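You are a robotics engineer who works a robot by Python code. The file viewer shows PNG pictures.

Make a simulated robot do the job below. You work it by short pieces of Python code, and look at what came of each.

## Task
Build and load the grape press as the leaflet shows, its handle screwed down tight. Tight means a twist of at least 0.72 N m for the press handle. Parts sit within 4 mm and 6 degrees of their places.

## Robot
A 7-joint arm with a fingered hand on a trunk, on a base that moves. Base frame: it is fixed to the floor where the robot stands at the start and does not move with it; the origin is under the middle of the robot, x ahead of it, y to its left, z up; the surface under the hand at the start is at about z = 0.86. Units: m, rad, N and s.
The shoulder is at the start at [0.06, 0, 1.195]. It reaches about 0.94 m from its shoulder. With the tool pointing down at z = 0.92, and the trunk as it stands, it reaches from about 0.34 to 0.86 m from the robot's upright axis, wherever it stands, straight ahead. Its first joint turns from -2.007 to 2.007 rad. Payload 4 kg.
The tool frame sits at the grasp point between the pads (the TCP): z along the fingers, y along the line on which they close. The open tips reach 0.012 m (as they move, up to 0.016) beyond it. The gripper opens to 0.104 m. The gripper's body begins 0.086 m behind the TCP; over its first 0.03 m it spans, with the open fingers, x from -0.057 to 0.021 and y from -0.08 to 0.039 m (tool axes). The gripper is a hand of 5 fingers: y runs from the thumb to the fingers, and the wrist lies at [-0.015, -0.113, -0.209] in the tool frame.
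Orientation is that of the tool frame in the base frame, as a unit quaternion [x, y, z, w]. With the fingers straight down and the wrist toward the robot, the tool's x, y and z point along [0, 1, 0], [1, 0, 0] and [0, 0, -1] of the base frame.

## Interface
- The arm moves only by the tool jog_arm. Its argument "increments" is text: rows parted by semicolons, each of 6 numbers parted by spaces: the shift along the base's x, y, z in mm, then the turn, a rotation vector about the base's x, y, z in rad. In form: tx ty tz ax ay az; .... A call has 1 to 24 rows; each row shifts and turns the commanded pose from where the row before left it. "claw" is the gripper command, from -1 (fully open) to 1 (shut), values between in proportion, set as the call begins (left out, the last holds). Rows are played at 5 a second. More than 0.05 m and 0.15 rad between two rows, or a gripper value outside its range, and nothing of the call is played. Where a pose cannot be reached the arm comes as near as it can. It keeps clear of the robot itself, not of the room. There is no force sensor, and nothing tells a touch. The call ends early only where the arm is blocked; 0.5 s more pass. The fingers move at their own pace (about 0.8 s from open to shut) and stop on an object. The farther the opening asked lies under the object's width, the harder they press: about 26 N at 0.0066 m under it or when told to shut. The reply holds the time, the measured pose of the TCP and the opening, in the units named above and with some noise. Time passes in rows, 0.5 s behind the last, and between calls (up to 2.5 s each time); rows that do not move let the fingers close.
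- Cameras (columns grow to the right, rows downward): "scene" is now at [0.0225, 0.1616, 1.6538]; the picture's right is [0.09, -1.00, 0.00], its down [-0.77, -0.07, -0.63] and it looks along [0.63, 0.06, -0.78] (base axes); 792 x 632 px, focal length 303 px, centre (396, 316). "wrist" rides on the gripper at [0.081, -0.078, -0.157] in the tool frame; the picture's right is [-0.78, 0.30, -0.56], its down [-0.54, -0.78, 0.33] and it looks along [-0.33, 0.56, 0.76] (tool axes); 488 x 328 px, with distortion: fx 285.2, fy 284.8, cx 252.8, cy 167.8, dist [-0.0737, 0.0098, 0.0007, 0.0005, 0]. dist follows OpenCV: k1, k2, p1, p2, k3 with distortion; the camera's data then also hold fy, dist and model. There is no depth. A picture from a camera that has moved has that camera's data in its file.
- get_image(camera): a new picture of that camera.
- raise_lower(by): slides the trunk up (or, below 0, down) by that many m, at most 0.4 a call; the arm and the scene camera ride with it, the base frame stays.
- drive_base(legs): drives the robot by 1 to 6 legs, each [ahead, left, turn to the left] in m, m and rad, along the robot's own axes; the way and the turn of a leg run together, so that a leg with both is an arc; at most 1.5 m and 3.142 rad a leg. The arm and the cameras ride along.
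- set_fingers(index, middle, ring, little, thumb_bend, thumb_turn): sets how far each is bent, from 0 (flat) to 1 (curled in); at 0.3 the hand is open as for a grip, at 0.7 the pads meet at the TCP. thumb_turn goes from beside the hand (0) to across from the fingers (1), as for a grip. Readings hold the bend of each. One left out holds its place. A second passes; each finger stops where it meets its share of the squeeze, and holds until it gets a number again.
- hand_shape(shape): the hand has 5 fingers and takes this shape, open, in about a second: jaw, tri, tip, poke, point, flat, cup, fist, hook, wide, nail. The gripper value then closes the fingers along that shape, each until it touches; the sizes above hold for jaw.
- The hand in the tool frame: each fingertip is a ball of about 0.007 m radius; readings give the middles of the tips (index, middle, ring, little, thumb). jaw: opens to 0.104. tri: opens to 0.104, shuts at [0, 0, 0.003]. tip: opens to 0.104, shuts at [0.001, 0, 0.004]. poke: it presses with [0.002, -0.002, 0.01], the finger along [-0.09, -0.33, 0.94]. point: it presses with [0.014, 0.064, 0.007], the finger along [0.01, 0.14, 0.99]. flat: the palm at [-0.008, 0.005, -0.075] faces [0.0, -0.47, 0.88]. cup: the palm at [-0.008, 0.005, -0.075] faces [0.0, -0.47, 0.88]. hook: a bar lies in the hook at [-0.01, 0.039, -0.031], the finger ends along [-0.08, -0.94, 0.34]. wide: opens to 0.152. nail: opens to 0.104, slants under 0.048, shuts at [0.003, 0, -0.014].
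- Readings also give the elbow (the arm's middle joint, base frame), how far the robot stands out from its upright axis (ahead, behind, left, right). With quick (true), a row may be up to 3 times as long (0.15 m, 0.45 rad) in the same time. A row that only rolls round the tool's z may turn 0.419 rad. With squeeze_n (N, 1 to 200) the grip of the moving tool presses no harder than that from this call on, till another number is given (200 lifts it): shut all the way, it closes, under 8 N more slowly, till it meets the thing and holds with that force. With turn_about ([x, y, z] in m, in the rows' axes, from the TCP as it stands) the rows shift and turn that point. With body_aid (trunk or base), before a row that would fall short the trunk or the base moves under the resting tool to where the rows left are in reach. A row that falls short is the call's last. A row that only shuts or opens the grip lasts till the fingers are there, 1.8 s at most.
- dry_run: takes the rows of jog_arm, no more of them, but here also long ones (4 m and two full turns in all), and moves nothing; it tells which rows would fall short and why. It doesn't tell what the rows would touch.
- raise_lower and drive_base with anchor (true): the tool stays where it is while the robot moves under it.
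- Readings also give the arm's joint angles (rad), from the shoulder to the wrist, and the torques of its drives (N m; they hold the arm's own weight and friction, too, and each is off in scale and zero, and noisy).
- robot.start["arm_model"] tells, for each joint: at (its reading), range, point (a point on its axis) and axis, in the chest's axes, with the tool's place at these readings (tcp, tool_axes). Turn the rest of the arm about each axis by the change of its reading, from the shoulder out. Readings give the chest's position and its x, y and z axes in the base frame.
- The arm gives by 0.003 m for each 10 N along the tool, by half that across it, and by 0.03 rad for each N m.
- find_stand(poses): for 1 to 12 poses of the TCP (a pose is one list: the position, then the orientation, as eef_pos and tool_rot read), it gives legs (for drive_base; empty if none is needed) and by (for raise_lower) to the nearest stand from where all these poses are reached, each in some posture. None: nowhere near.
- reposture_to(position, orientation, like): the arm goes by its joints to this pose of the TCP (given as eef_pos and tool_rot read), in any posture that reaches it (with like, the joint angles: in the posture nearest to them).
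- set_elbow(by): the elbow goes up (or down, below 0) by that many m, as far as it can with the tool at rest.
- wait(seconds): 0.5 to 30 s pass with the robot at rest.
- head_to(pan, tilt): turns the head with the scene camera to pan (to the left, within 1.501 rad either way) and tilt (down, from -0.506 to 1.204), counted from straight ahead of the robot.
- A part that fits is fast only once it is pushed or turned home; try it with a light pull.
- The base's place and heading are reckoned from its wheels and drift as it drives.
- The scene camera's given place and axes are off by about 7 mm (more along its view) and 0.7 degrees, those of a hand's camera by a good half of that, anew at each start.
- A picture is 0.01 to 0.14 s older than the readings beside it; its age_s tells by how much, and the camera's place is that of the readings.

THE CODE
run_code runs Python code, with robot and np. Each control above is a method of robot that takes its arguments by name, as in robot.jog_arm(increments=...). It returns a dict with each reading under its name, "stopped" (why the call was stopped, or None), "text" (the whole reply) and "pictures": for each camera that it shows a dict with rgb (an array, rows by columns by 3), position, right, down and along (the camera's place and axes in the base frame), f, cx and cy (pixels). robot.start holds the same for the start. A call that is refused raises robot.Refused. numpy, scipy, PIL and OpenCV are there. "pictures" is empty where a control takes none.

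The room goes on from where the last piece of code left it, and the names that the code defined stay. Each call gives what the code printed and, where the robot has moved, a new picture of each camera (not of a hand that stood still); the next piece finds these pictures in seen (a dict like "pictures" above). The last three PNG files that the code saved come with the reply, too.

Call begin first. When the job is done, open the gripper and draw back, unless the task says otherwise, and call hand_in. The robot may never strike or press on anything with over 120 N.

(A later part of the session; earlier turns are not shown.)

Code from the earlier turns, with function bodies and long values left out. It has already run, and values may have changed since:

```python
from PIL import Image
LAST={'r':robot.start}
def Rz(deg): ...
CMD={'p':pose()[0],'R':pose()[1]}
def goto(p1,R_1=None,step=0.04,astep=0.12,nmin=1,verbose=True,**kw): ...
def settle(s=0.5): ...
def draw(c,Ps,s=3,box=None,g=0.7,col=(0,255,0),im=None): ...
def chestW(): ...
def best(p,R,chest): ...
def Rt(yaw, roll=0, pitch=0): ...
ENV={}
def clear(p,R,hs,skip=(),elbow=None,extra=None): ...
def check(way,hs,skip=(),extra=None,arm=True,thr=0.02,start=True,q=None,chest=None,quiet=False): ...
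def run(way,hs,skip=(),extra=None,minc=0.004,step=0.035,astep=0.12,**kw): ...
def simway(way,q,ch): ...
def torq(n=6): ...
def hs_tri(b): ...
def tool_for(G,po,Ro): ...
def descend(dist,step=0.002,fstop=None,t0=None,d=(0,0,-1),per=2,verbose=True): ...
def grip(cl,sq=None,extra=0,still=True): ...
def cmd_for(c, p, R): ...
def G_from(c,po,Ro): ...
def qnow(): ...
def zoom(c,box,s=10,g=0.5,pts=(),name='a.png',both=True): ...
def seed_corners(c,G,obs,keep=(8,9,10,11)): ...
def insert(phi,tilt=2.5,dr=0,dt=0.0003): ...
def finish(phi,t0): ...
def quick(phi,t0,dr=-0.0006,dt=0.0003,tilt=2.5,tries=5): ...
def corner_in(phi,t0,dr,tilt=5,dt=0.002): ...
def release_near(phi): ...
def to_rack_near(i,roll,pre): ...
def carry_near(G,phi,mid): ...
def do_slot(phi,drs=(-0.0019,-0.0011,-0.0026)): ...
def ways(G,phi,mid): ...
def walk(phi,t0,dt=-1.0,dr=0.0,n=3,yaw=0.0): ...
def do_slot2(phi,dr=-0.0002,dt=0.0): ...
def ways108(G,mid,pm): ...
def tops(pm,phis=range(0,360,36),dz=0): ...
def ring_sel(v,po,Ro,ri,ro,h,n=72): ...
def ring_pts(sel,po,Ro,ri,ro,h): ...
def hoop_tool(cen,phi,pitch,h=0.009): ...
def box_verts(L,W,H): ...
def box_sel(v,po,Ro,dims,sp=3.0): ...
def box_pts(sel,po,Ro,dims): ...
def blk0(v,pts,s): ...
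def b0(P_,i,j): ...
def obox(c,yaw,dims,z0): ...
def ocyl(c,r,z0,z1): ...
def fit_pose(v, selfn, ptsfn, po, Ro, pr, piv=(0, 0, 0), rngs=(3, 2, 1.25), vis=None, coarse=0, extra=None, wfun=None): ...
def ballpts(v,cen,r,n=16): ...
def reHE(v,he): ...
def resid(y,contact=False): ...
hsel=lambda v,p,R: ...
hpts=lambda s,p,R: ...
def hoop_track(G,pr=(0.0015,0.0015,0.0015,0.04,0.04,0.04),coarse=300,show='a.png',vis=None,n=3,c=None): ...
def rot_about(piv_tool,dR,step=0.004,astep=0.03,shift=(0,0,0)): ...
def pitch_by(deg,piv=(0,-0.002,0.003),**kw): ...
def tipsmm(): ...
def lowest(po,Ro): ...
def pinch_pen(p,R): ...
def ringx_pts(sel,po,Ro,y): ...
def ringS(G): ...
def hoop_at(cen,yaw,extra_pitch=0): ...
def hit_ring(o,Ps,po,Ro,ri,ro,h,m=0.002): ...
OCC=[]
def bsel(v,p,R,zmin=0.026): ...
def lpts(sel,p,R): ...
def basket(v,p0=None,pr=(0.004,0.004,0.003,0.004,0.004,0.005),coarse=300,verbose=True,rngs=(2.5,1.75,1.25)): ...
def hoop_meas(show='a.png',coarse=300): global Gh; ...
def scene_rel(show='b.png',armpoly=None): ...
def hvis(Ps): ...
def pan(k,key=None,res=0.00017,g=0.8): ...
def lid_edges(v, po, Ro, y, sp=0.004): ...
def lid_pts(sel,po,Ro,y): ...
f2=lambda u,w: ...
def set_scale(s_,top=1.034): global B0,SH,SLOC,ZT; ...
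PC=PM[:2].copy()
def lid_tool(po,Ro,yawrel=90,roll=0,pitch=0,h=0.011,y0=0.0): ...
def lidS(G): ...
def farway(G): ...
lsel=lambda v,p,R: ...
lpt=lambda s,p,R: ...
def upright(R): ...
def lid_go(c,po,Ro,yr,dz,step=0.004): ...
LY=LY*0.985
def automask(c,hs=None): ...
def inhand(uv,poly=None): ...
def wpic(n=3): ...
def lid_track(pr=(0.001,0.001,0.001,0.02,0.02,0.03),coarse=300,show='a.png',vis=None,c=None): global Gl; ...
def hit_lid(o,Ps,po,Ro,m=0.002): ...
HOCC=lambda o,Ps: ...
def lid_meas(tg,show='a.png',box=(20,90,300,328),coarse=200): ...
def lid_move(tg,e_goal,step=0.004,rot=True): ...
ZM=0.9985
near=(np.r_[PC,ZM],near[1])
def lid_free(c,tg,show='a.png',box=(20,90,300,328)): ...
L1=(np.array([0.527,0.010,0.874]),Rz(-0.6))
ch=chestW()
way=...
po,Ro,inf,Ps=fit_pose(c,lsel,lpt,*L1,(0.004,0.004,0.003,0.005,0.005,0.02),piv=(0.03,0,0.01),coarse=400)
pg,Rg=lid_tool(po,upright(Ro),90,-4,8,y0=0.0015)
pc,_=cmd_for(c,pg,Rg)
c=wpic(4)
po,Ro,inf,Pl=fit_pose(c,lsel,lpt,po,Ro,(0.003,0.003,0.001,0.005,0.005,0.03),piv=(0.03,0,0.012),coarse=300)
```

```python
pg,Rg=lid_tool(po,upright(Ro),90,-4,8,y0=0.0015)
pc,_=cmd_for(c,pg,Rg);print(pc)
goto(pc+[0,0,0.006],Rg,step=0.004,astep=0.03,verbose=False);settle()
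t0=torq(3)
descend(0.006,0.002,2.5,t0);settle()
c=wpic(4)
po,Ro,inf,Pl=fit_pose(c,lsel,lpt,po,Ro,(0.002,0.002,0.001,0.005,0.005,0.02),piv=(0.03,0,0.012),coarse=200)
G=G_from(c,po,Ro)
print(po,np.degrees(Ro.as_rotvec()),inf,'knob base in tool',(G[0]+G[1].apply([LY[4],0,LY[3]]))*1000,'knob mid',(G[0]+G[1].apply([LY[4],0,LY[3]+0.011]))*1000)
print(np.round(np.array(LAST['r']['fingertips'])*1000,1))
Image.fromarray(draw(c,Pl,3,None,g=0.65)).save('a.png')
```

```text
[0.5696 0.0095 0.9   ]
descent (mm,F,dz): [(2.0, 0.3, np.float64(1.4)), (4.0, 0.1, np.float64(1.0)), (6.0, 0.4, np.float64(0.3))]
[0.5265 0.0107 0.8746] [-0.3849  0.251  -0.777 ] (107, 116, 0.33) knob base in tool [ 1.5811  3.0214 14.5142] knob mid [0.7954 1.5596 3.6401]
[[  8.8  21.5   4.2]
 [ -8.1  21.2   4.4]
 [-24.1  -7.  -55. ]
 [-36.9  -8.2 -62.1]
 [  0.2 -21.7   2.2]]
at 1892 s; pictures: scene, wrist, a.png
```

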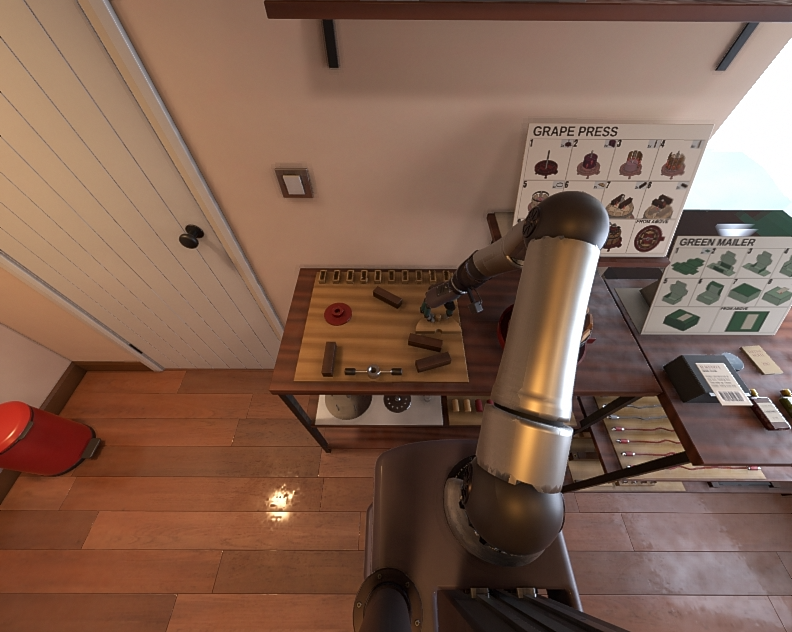

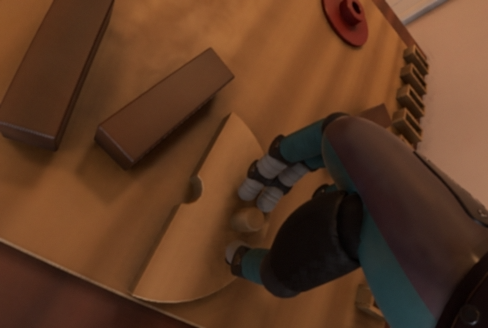

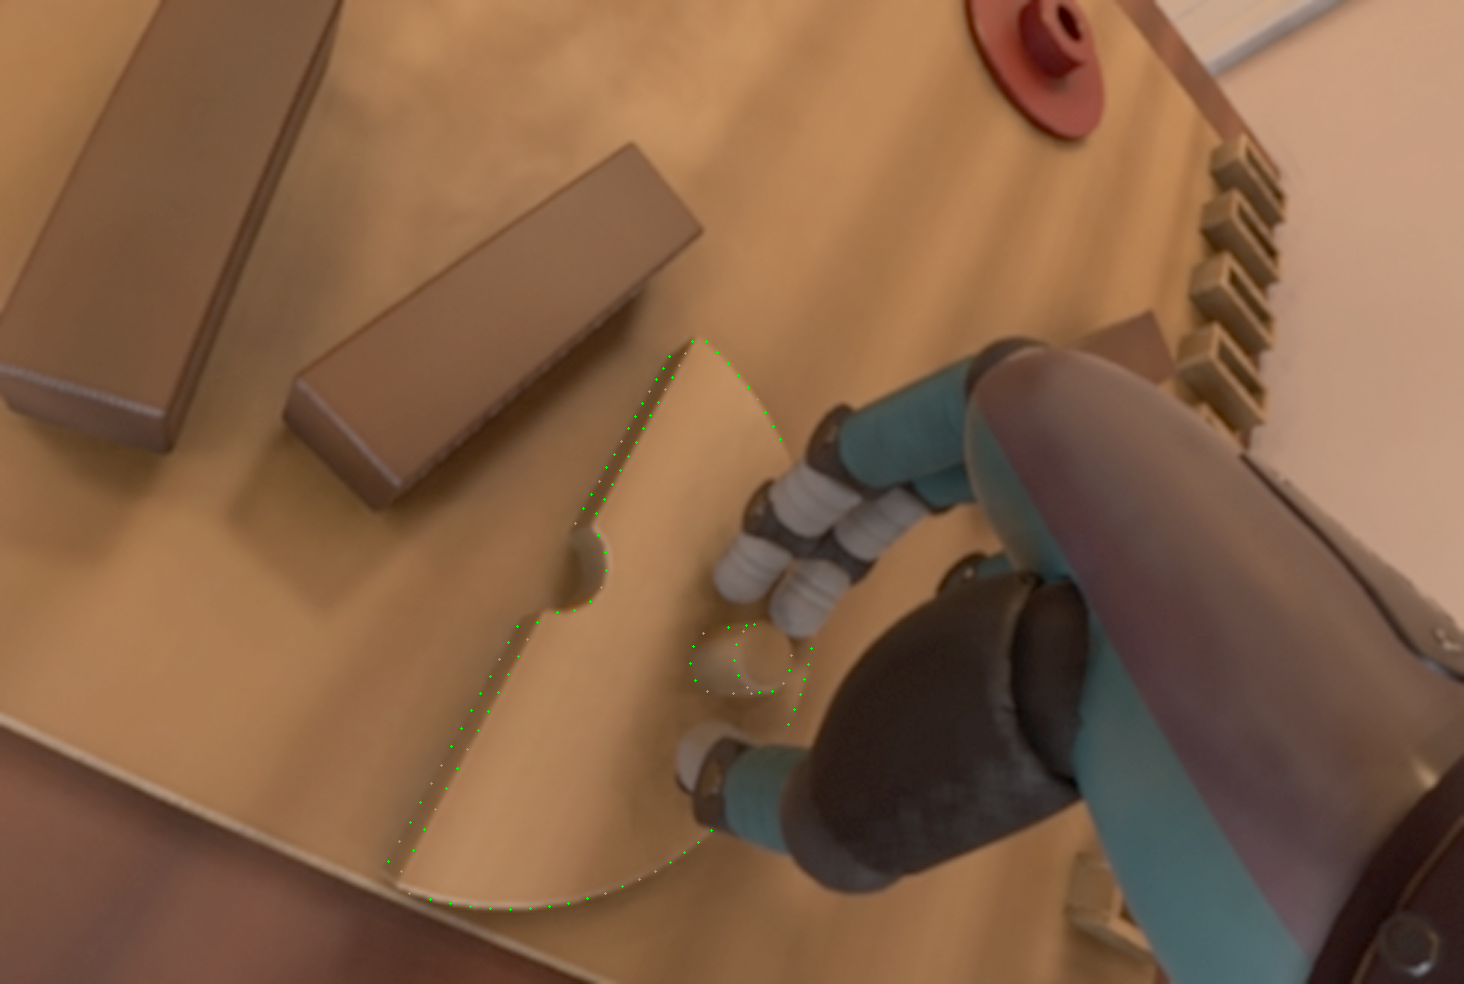

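```python
grip(0.6,still=False);settle();grip(1,8)
Gl=G;lid_track(show=None)
goto(CMD['p']+[0,0,0.012],step=0.002,verbose=False);settle()
lid_track(show=None)
goto(CMD['p']+[0,0,0.04],step=0.008,verbose=False);settle()
lid_track()
```

```text
grip w 0.0199 [0.62, 0.62, 0.95, 0.96, 0.63, 1.0] [[9.1, 17.8, 4.1], [-8.4, 17.0, 4.0], [-24.1, -7.0, -55.0], [-36.9, -8.2, -62.1], [-0.8, -16.8, 3.4]]
grip w 0.0085 [0.67, 0.66, 1.0, 1.0, 0.68, 1.0] [[9.5, 11.2, 4.1], [-9.1, 11.8, 4.2], [-24.7, -3.6, -64.8], [-36.9, -6.0, -70.0], [0.0, -11.0, 2.7]]
  t 1896.9 lid [0.5267 0.0105 0.8756] normal [1.2 1. ] yaw -0.7 knob in tool [0.2 1.7 3.2] (96, 98, 0.26)
  t 1899.2 lid [0.5258 0.0106 0.8861] normal [0.  3.5] yaw -0.2 knob in tool [0.2 1.8 3.3] (90, 97, 0.27)
  t 1901.3 lid [0.5268 0.0094 0.9277] normal [0.7 4.7] yaw 1.1 knob in tool [0.4 1.5 3.5] (91, 98, 0.3)
at 1901 s; pictures: scene, wrist, a.png
```

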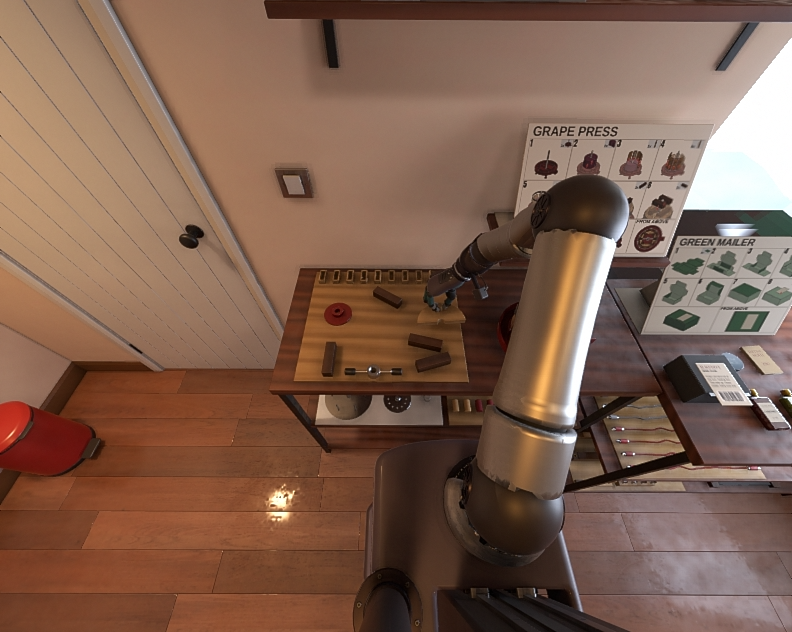

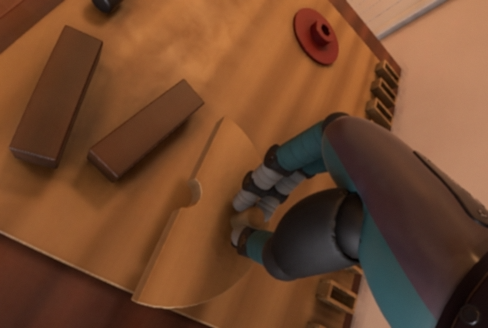

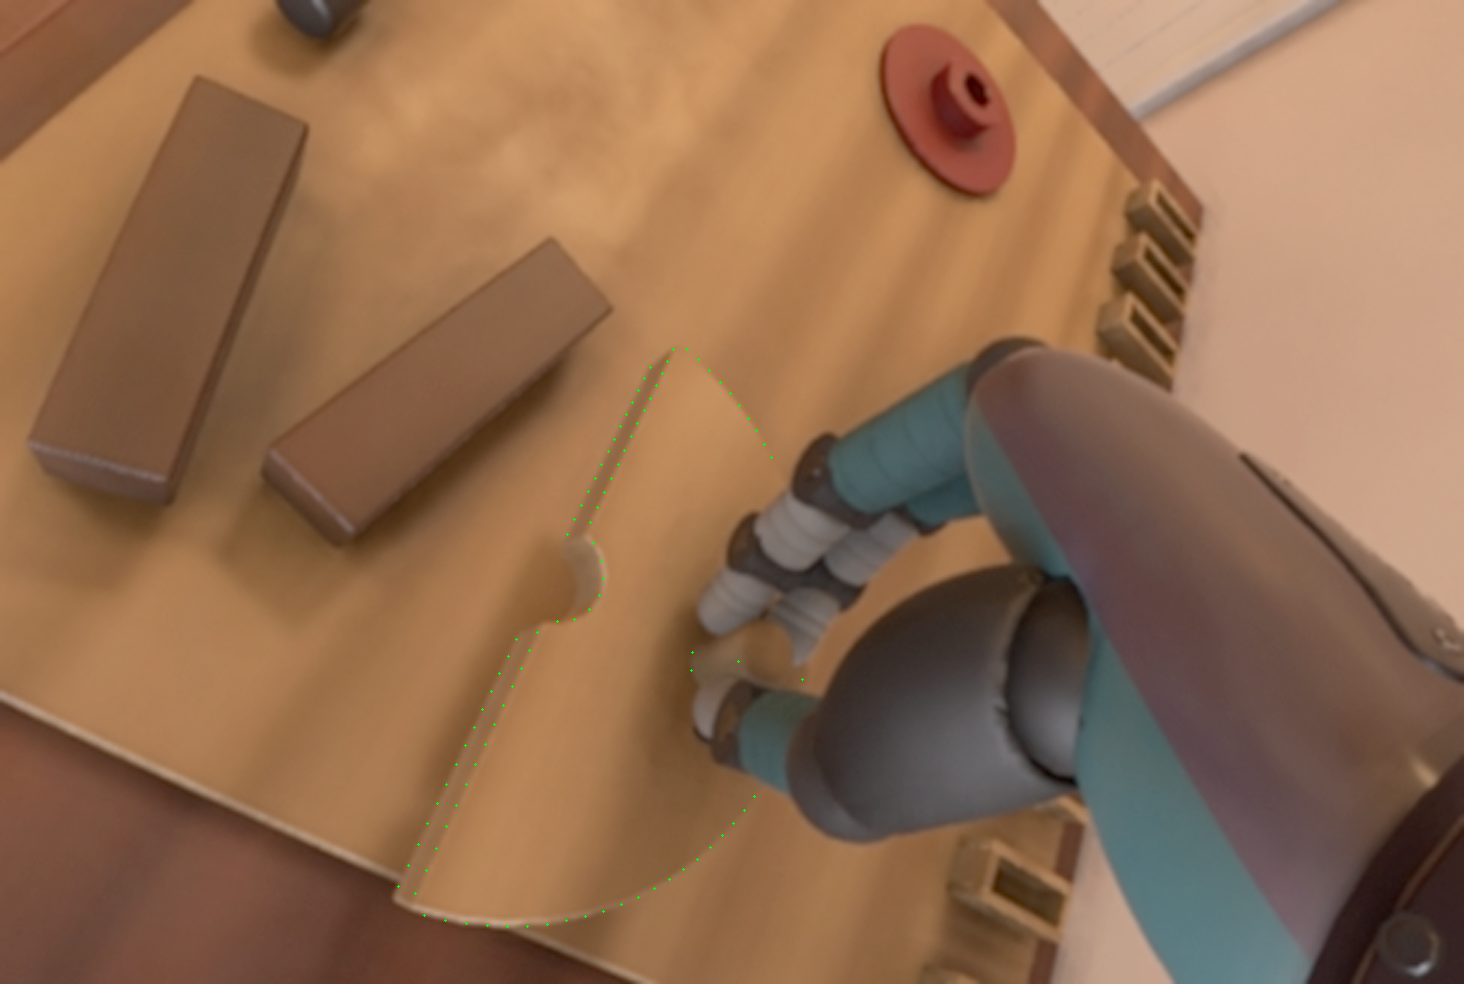

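```python
ENV.pop('lid1',None);ENV.pop('knob1',None)
pn,Rn=tool_for(Gl,near[0],near[1]);print(pn,np.round(Rn.as_matrix(),3))
HS=hs_tri(0.67);EX=lidS(Gl)
print({k:(round(v[0]*1000),v[1]) for k,v in clear(pn,Rn,HS).items() if v[0]<0.04})
print(best(pn,Rn,chestW()))
```

```text
[ 0.4479 -0.2766  1.0249] [[ 0.996 -0.054 -0.075]
 [-0.05  -0.997  0.059]
 [-0.078 -0.055 -0.995]]
{'rod': (10, np.str_('palm')), 'mash': (14, np.str_('index')), 'hoop': (30, np.str_('middle')), 'st108': (38, np.str_('thumb')), 'st144': (24, np.str_('thumb')), 'st180': (15, np.str_('middle')), 'st216': (8, np.str_('middle')), 'st252': (25, np.str_('index')), 'lidF': (28, np.str_('index'))}
('ok margin 0.84', array([-0.44,  1.2 , -1.31,  1.81,  0.87,  0.74,  0.55]))
at 1901 s; pictures: none, as the robot has not moved
```

```python
p0,R0_=CMD['p'].copy(),CMD['R']
Rl=lambda yaw: Rz(yaw)*Gl[1].inv()   # tool orientation with the lid level, lid yaw given
print(np.degrees(Rl(0).as_rotvec()))
pa=tool_for(Gl,near[0]+[-0.003,0,0.128],near[1])[0]
for mid in ([0.56,0.0,1.10],[0.52,-0.02,1.12],[0.5,0.0,1.15]):
    way=[(p0,R0_),([0.56,0.02,1.06],Rl(-20)),(mid,Rl(-90)),([0.47,-0.15,1.16],Rl(-140)),(pa,Rn),(pn,Rn)]
    o,q=simway(way,qnow(),chestW());print('\n'.join(o))
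    check(way[1:-1],HS,extra=EX,thr=0.05)
```

```text
[  3.6085 175.4741  -4.9997]
[0] amp 0.8 mg 0.92 q6min 0.75 e 0.000 q [ 0.31  0.63  0.19  1.68  0.68  0.75 -1.86]
[1] amp 2.6 mg 0.74 q6min 0.28 e 0.000 q [-0.5   0.46 -0.6   1.9   0.54  0.3  -0.43]
[2] amp 1.4 mg 0.67 q6min 0.30 e 0.000 q [-0.91  0.59 -1.42  1.97  0.39  0.59  0.28]
[3] amp 0.7 mg 0.69 q6min 0.62 e 0.000 q [-0.49  0.9  -1.43  1.73  0.49  0.9   0.67]
[4] amp 1.0 mg 0.84 q6min 0.65 e 0.000 q [-0.39  1.07 -1.19  1.81  0.64  0.65  0.7 ]
clearance: {'rod': (15, 'held', 3), 'b1': (33, 'held', 0), 'ledge': (44, 'held', 2), 'table': (48, 'held', 0)} ik err 0.0000 margin 0.67 minq6 0.26 q [-0.47  0.8  -1.33  1.73  0.33  0.86  0.79]
[0] amp 0.8 mg 0.92 q6min 0.75 e 0.000 q [ 0.31  0.63  0.19  1.68  0.68  0.75 -1.86]
[1] amp 2.4 mg 0.62 q6min 0.29 e 0.000 q [-0.46  0.31 -0.58  2.01  0.38  0.29 -0.36]
[2] amp 1.5 mg 0.62 q6min 0.30 e 0.000 q [-0.88  0.5  -1.34  1.97  0.2   0.57  0.44]
[3] amp 0.7 mg 0.69 q6min 0.59 e 0.000 q [-0.47  0.81 -1.34  1.73  0.34  0.86  0.78]
[4] amp 0.9 mg 0.84 q6min 0.61 e 0.000 q [-0.36  1.   -1.11  1.81  0.49  0.61  0.81]
clearance: {'rod': (15, 'held', 3), 'b1': (33, 'held', 0), 'table': (48, 'held', 0)} ik err 0.0000 margin 0.60 minq6 0.27 q [-0.43  0.72 -1.23  1.73  0.18  0.84  0.9 ]
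[0] amp 0.8 mg 0.92 q6min 0.75 e 0.000 q [ 0.31  0.63  0.19  1.68  0.68  0.75 -1.86]
[1] amp 2.0 mg 0.50 q6min 0.33 e 0.000 q [-0.55  0.18 -0.59  2.04  0.04  0.36 -0.02]
[2] amp 0.9 mg 0.50 q6min 0.37 e 0.000 q [-0.72  0.33 -1.07  1.97 -0.21  0.57  0.78]
[3] amp 0.6 mg 0.67 q6min 0.59 e 0.000 q [-0.37  0.63 -1.1   1.73  0.01  0.83  1.03]
[4] amp 0.7 mg 0.84 q6min 0.56 e 0.000 q [-0.25  0.87 -0.92  1.81  0.14  0.56  1.08]
clearance: {'rod': (15, 'held', 3), 'b1': (33, 'held', 0), 'table': (48, 'held', 0)} ik err 0.0000 margin 0.48 minq6 0.32 q [-0.31  0.57 -0.98  1.73 -0.12  0.83  1.13]
at 1901 s; pictures: none, as the robot has not moved
```

```python
way=[([0.565,0.012,1.02],Rl(0)),([0.56,0.02,1.07],Rl(-20)),([0.52,-0.01,1.135],Rl(-90)),([0.47,-0.15,1.17],Rl(-140))]
run(way,HS,extra=EX,step=0.025,astep=0.08);settle()
lid_track()
```

```text
clearance: {} ik err 0.0000 margin 0.55 minq6 0.31 q [-0.73  0.31 -1.08  1.96 -0.23  0.6   0.78]
 cmd [ 0.47 -0.15  1.17] err mm [0.9 2.9 2.3] deg [ 0.2 -0.3  0.2] w 0.0075 q [-0.86  0.39 -1.26  1.96 -0.03  0.59  0.62]
  t 1910.5 lid [ 0.5059 -0.1212  1.1468] normal [-0.4 -1.8] yaw -141.1 knob in tool [-0.1  1.9  3.2] (83, 97, 0.49)
at 1911 s; pictures: scene, wrist, a.png
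```

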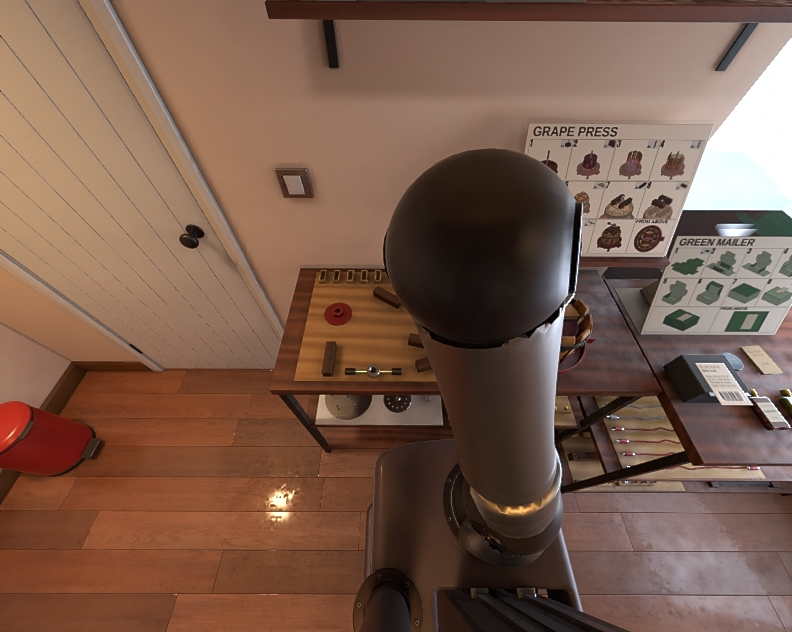

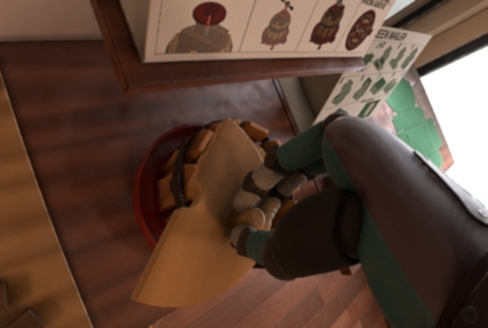

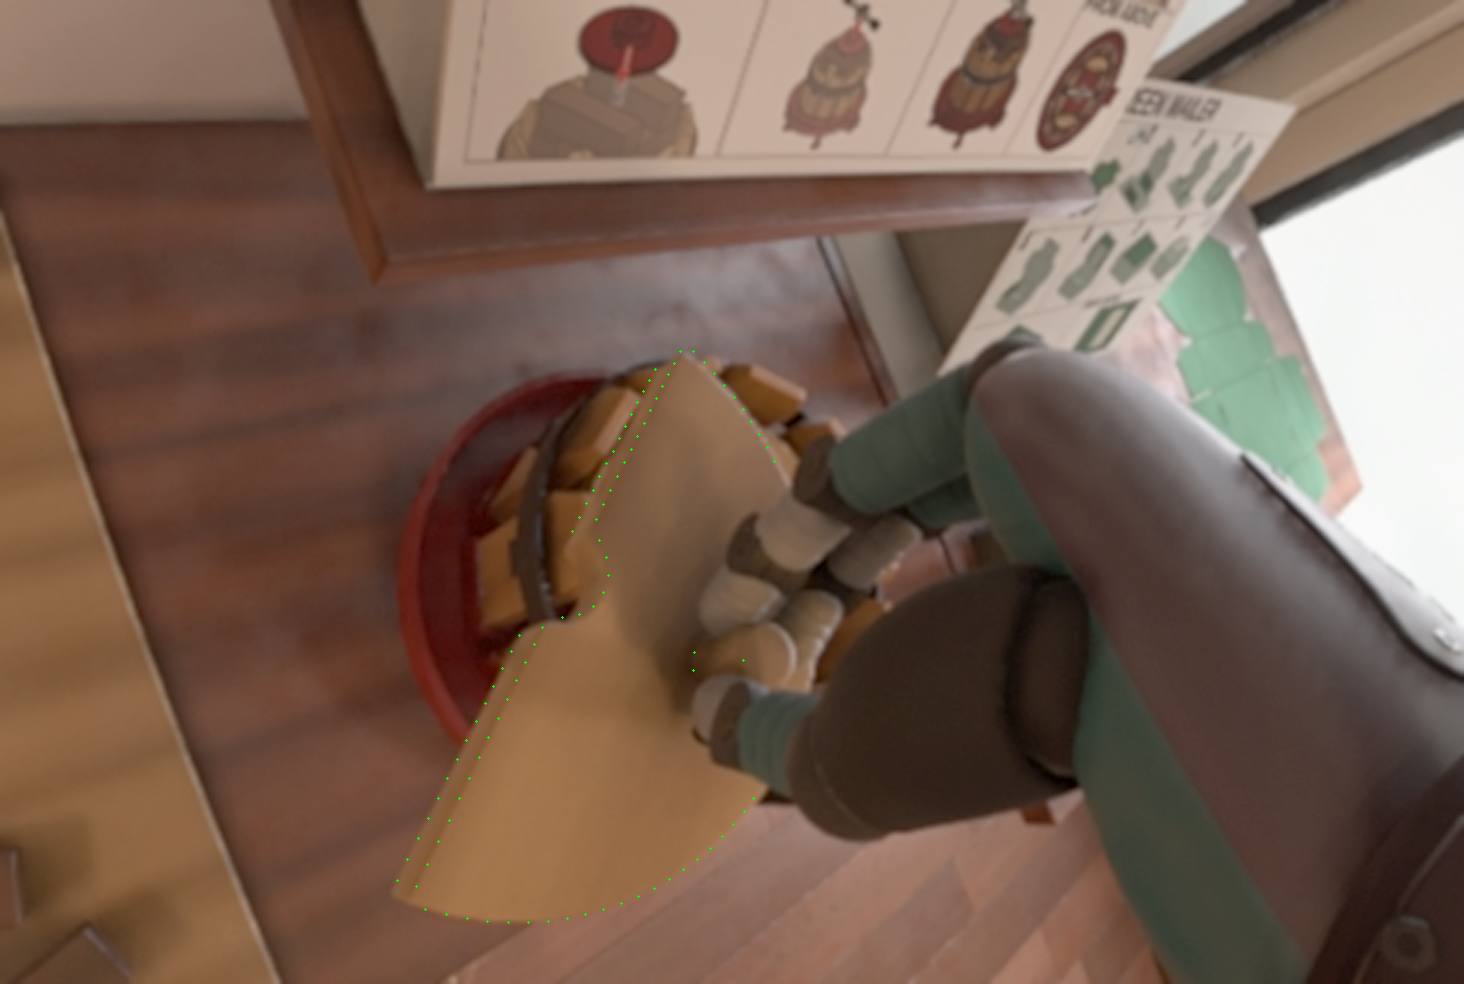

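```python
EX=lidS(Gl)
pa,Rn=tool_for(Gl,near[0]+[-0.012,0,0.128],near[1])
run([(pa+[0,0.04,0.012],Rn),(pa,Rn)],HS,extra=EX,step=0.02,astep=0.06);settle()
print(OCC)
e,er=lid_meas(near)
```

```text
clearance: {} ik err 0.0000 margin 0.70 minq6 0.59 q [-0.45  0.69 -1.22  1.76  0.11  0.81  0.92]
 cmd [ 0.4365 -0.2763  1.1526] err mm [1.  0.2 1.5] deg [0.  0.1 0.3] w 0.0074 q [-0.46  0.7  -1.24  1.77  0.14  0.81  0.89]
[<function <lambda> at 0x7f2e136b7600>, <function <lambda> at 0x7f2e136b7560>]
  t 1914.5 lid [ 0.482  -0.2753  1.1261] normal [ 0.6 -0.3] yaw -179.5 knob in tool [-0.   1.7  3.3] (80, 97, 0.54)
  basket shift mm [-1.5  2.5 -0.9] rot [ 0.51  0.59 -0.76] (463, 567, 0.6)
  lid - place mm [ -9.    0.7 128.5] deg [-0.2 -0.   1.9]
at 1914 s; pictures: scene, wrist, a.png
```

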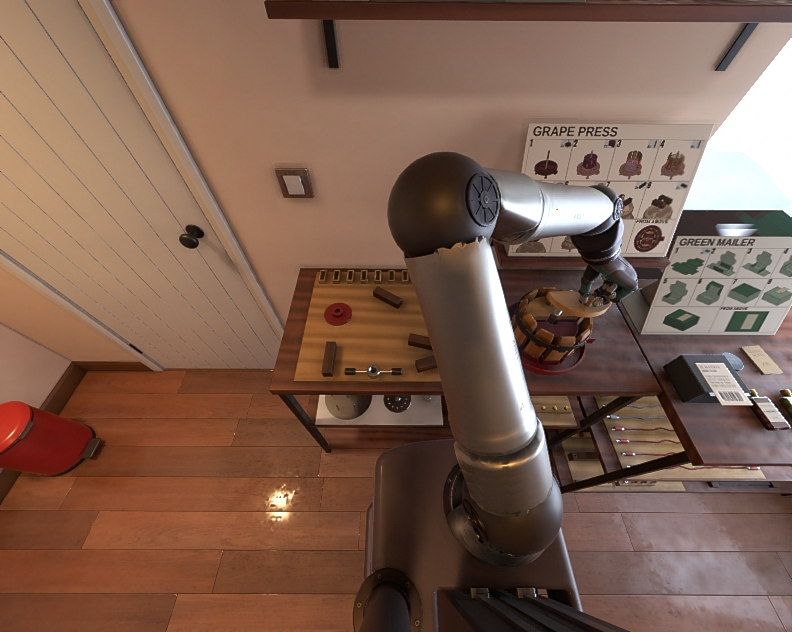

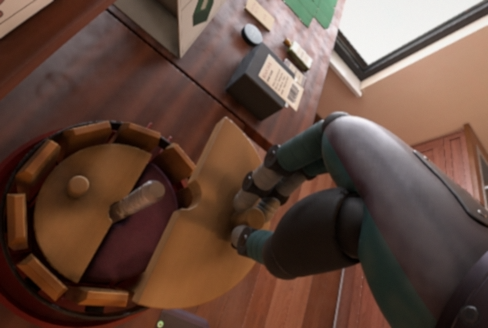

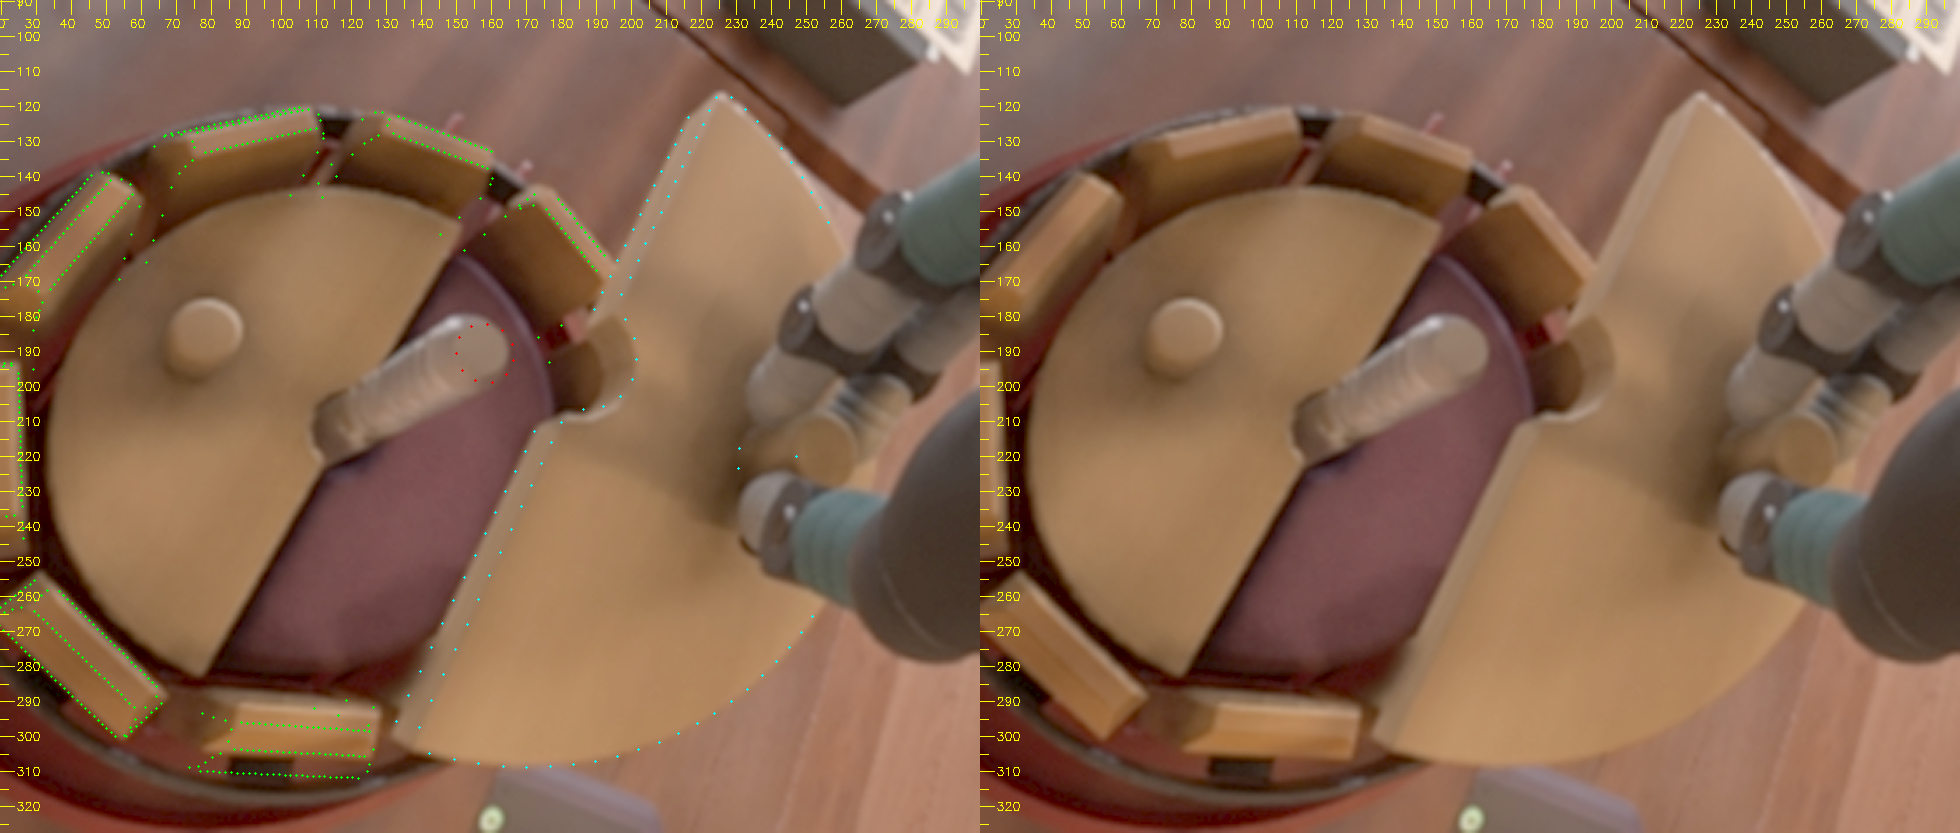

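```python
lid_move(near,np.array([-0.006,-0.001,0.118]))
e,er=lid_meas(near,show=None)
t0=torq(3)
descend(0.03,0.006,4,t0);settle()
e,er=lid_meas(near,show=None)
lid_move(near,np.array([-0.005,-0.001,0.06]))
e,er=lid_meas(near)
```

```text
t 1916.1 lid [ 0.4843 -0.278   1.1165] normal [-0.6 -0.1] yaw 178.3 knob in tool [-0.1  1.6  3.4] (85, 97, 0.52)
  basket shift mm [-2.1  2.9 -0.9] rot [ 0.5   0.66 -0.49] (471, 585, 0.56)
  lid - place mm [ -6.   -2.4 118.9] deg [-0.4 -1.2 -0.6]
descent (mm,F,dz): [(6.0, 0.7, np.float64(0.4)), (12.0, 0.7, np.float64(2.1)), (18.0, 1.1, np.float64(1.7)), (24.0, 0.9, np.float64(1.5)), (30.0, 1.0, np.float64(2.3))]
  t 1922.1 lid [ 0.4848 -0.2762  1.0863] normal [-0.5 -0.2] yaw 178.6 knob in tool [-0.2  1.5  3.3] (87, 91, 0.49)
  basket shift mm [-1.3  4.  -1.1] rot [ 0.55  0.83 -0.55] (520, 650, 0.57)
  lid - place mm [-6.3 -1.7 89. ] deg [-0.4 -1.4 -0.2]
  t 1924.5 lid [ 0.4867 -0.2784  1.0585] normal [0.8 0. ] yaw 177.4 knob in tool [-0.1  1.1  3.2] (79, 88, 0.51)
  basket shift mm [-0.7  1.7 -0.1] rot [ 0.19  0.91 -0.42] (554, 698, 0.5)
  lid - place mm [-5.1 -1.6 60.1] deg [-0.3 -0.1 -1.5]
at 1924 s; pictures: scene, wrist, a.png
```

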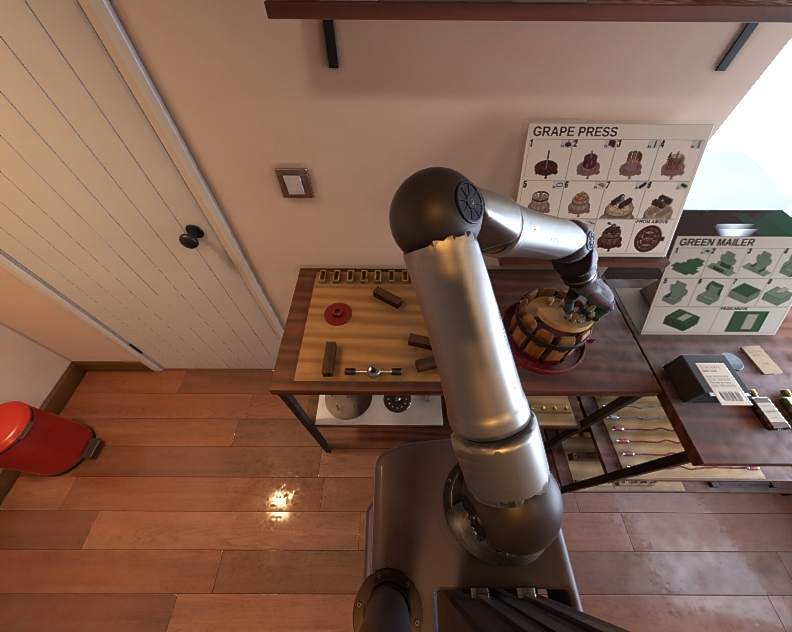

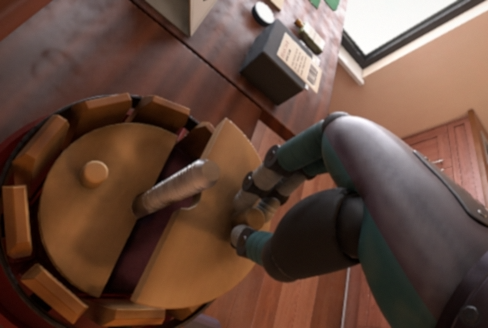

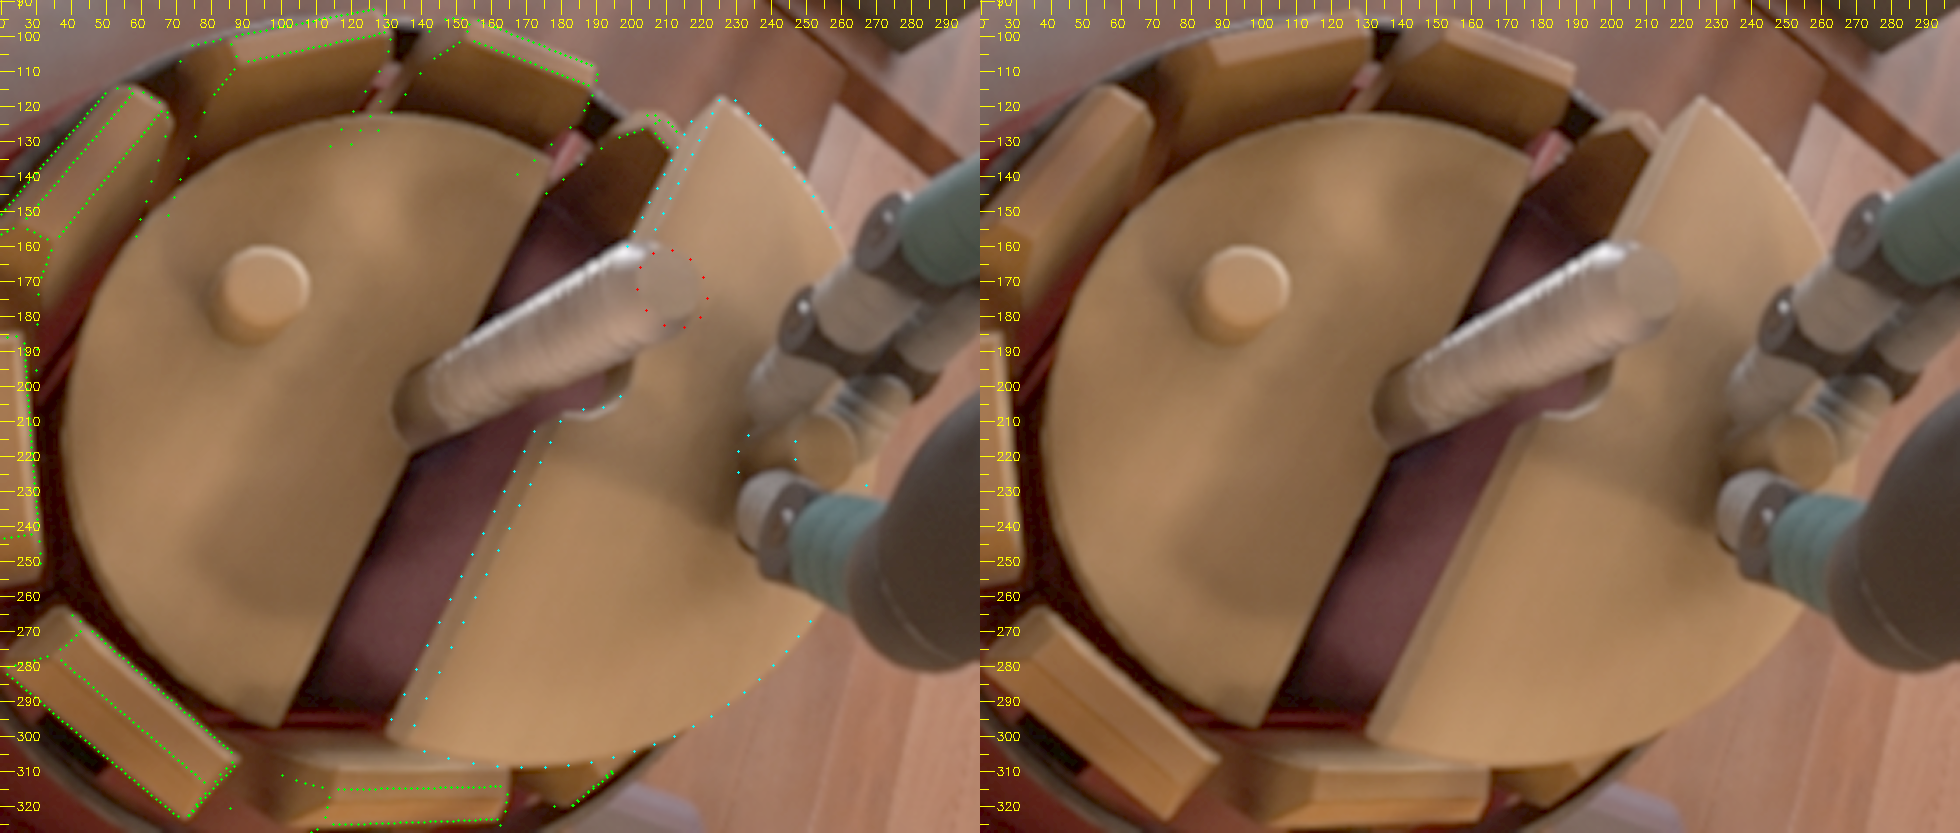

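```python
lid_move(near,np.array([-0.0025,-0.001,0.046]))
e,er=lid_meas(near,show=None)
t0=torq(3)
o=descend(0.018,0.003,2.5,t0);settle()
e,er=lid_meas(near)
```

```text
t 1926.3 lid [ 0.488  -0.2777  1.0434] normal [1.1 0.4] yaw 179.5 knob in tool [0.2 1.3 3.1] (82, 86, 0.34)
  basket shift mm [-0.9  1.9 -0.7] rot [ 0.12  0.85 -0.41] (526, 744, 0.51)
  lid - place mm [-3.6 -1.1 45.6] deg [-0.6  0.3  0.6]
descent (mm,F,dz): [(3.0, 0.9, np.float64(1.8)), (6.0, 1.4, np.float64(1.3)), (9.0, 4.3, np.float64(3.5))]
  t 1930.7 lid [ 0.4853 -0.2763  1.0324] normal [4.  1.6] yaw -179.4 knob in tool [-0.6  0.8  3.1] (53, 81, 0.54)
  basket shift mm [-2.3  2.3 -1.3] rot [ 0.02  0.96 -0.37] (544, 789, 0.51)
  lid - place mm [-4.9 -0.1 35.3] deg [-1.6  3.   1.7]
at 1931 s; pictures: scene, wrist, a.png
```

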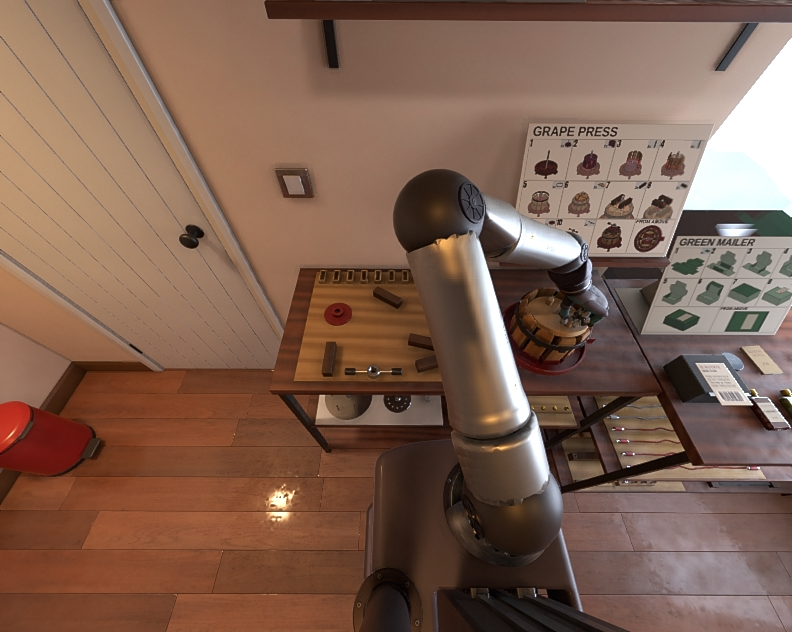

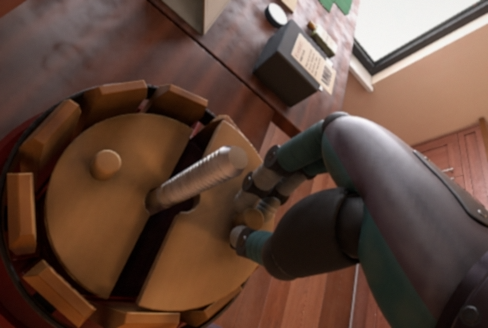

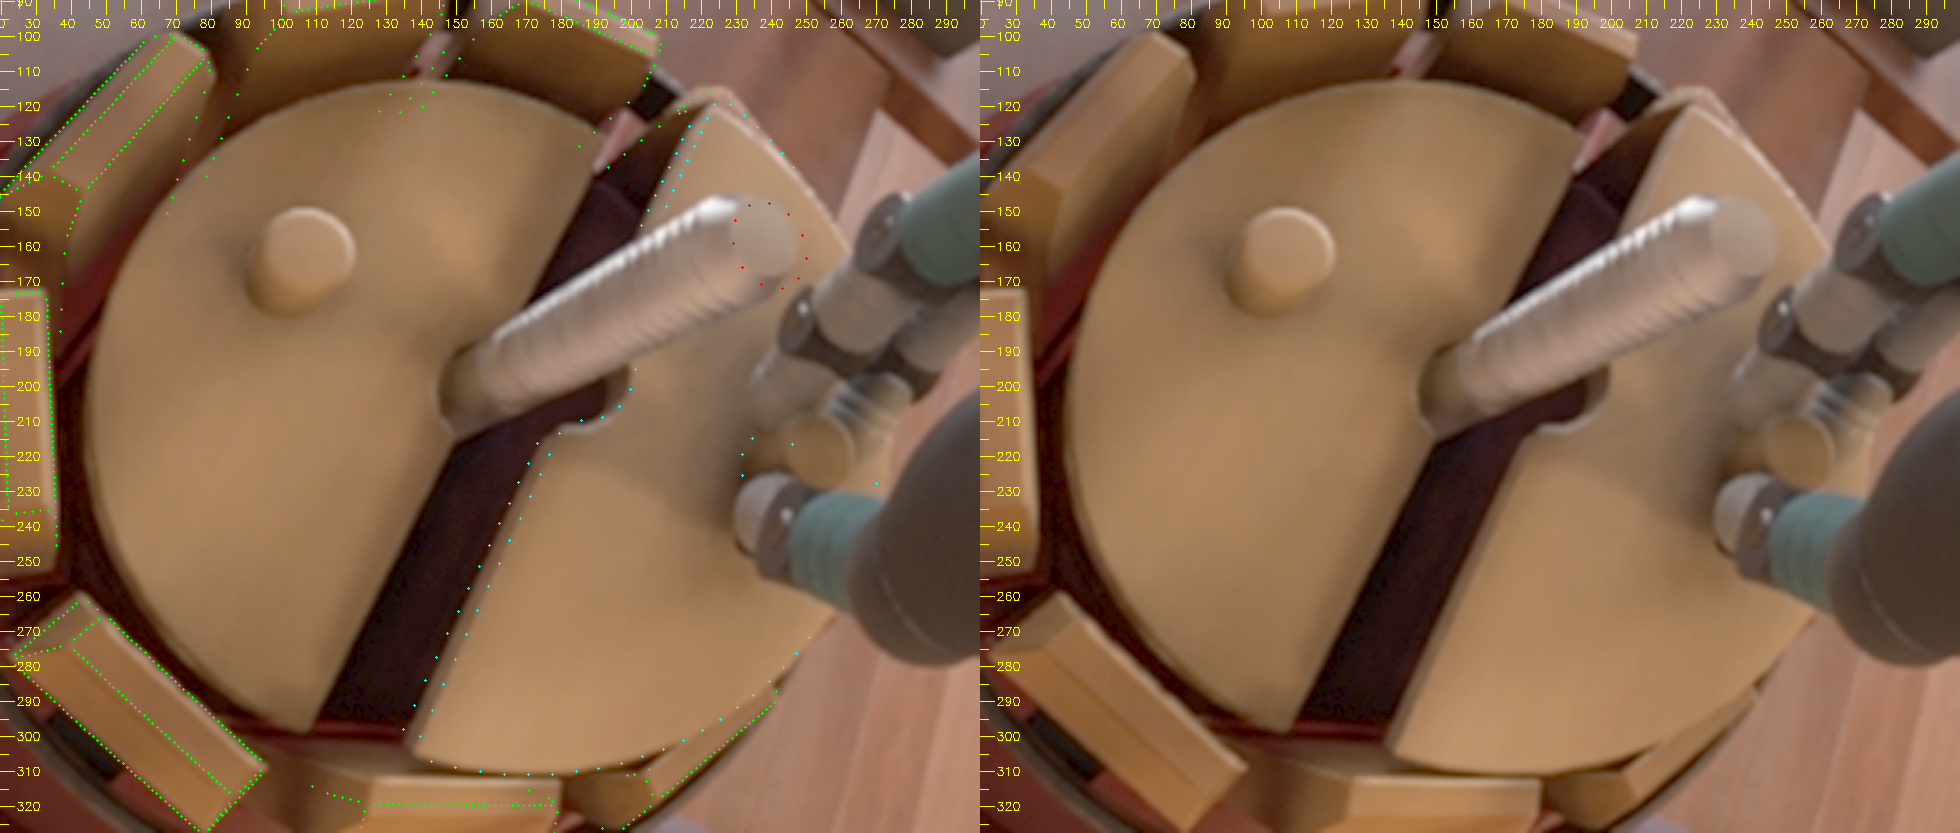

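```python
goto(CMD['p']+[0,0,0.007],step=0.003,verbose=False);settle()
e,er=lid_meas(near,show=None);e,er=lid_meas(near,show=None)
lid_move(near,np.array([-0.0005,-0.0005,0.043]),step=0.002)
e,er=lid_meas(near)
```

```text
t 1932.1 lid [ 0.4849 -0.2763  1.0372] normal [5.  1.7] yaw -179.7 knob in tool [-0.1  1.3  3.2] (56, 62, 0.3)
  basket shift mm [-1.5  2.9 -0.1] rot [ 0.28  1.01 -0.48] (545, 764, 0.51)
  lid - place mm [-6.  -0.7 38.8] deg [-1.9  4.   1.6]
  t 1932.1 lid [ 0.4848 -0.2764  1.0369] normal [5.4 2. ] yaw -179.6 knob in tool [-0.1  1.3  3.2] (58, 61, 0.28)
  basket shift mm [-1.5  2.9 -0.2] rot [ 0.27  1.   -0.49] (544, 762, 0.51)
  lid - place mm [-6.2 -0.8 38.5] deg [-2.1  4.5  1.7]
  t 1934.1 lid [ 0.4908 -0.2765  1.0425] normal [0. 0.] yaw 179.1 knob in tool [-0.   1.3  3.2] (57, 59, 0.27)
  basket shift mm [-1.3  2.4  0.1] rot [ 0.02  1.25 -0.51] (546, 743, 0.57)
  lid - place mm [-0.4 -0.4 43.9] deg [-0.1 -1.2  0.3]
at 1934 s; pictures: scene, wrist, a.png
```

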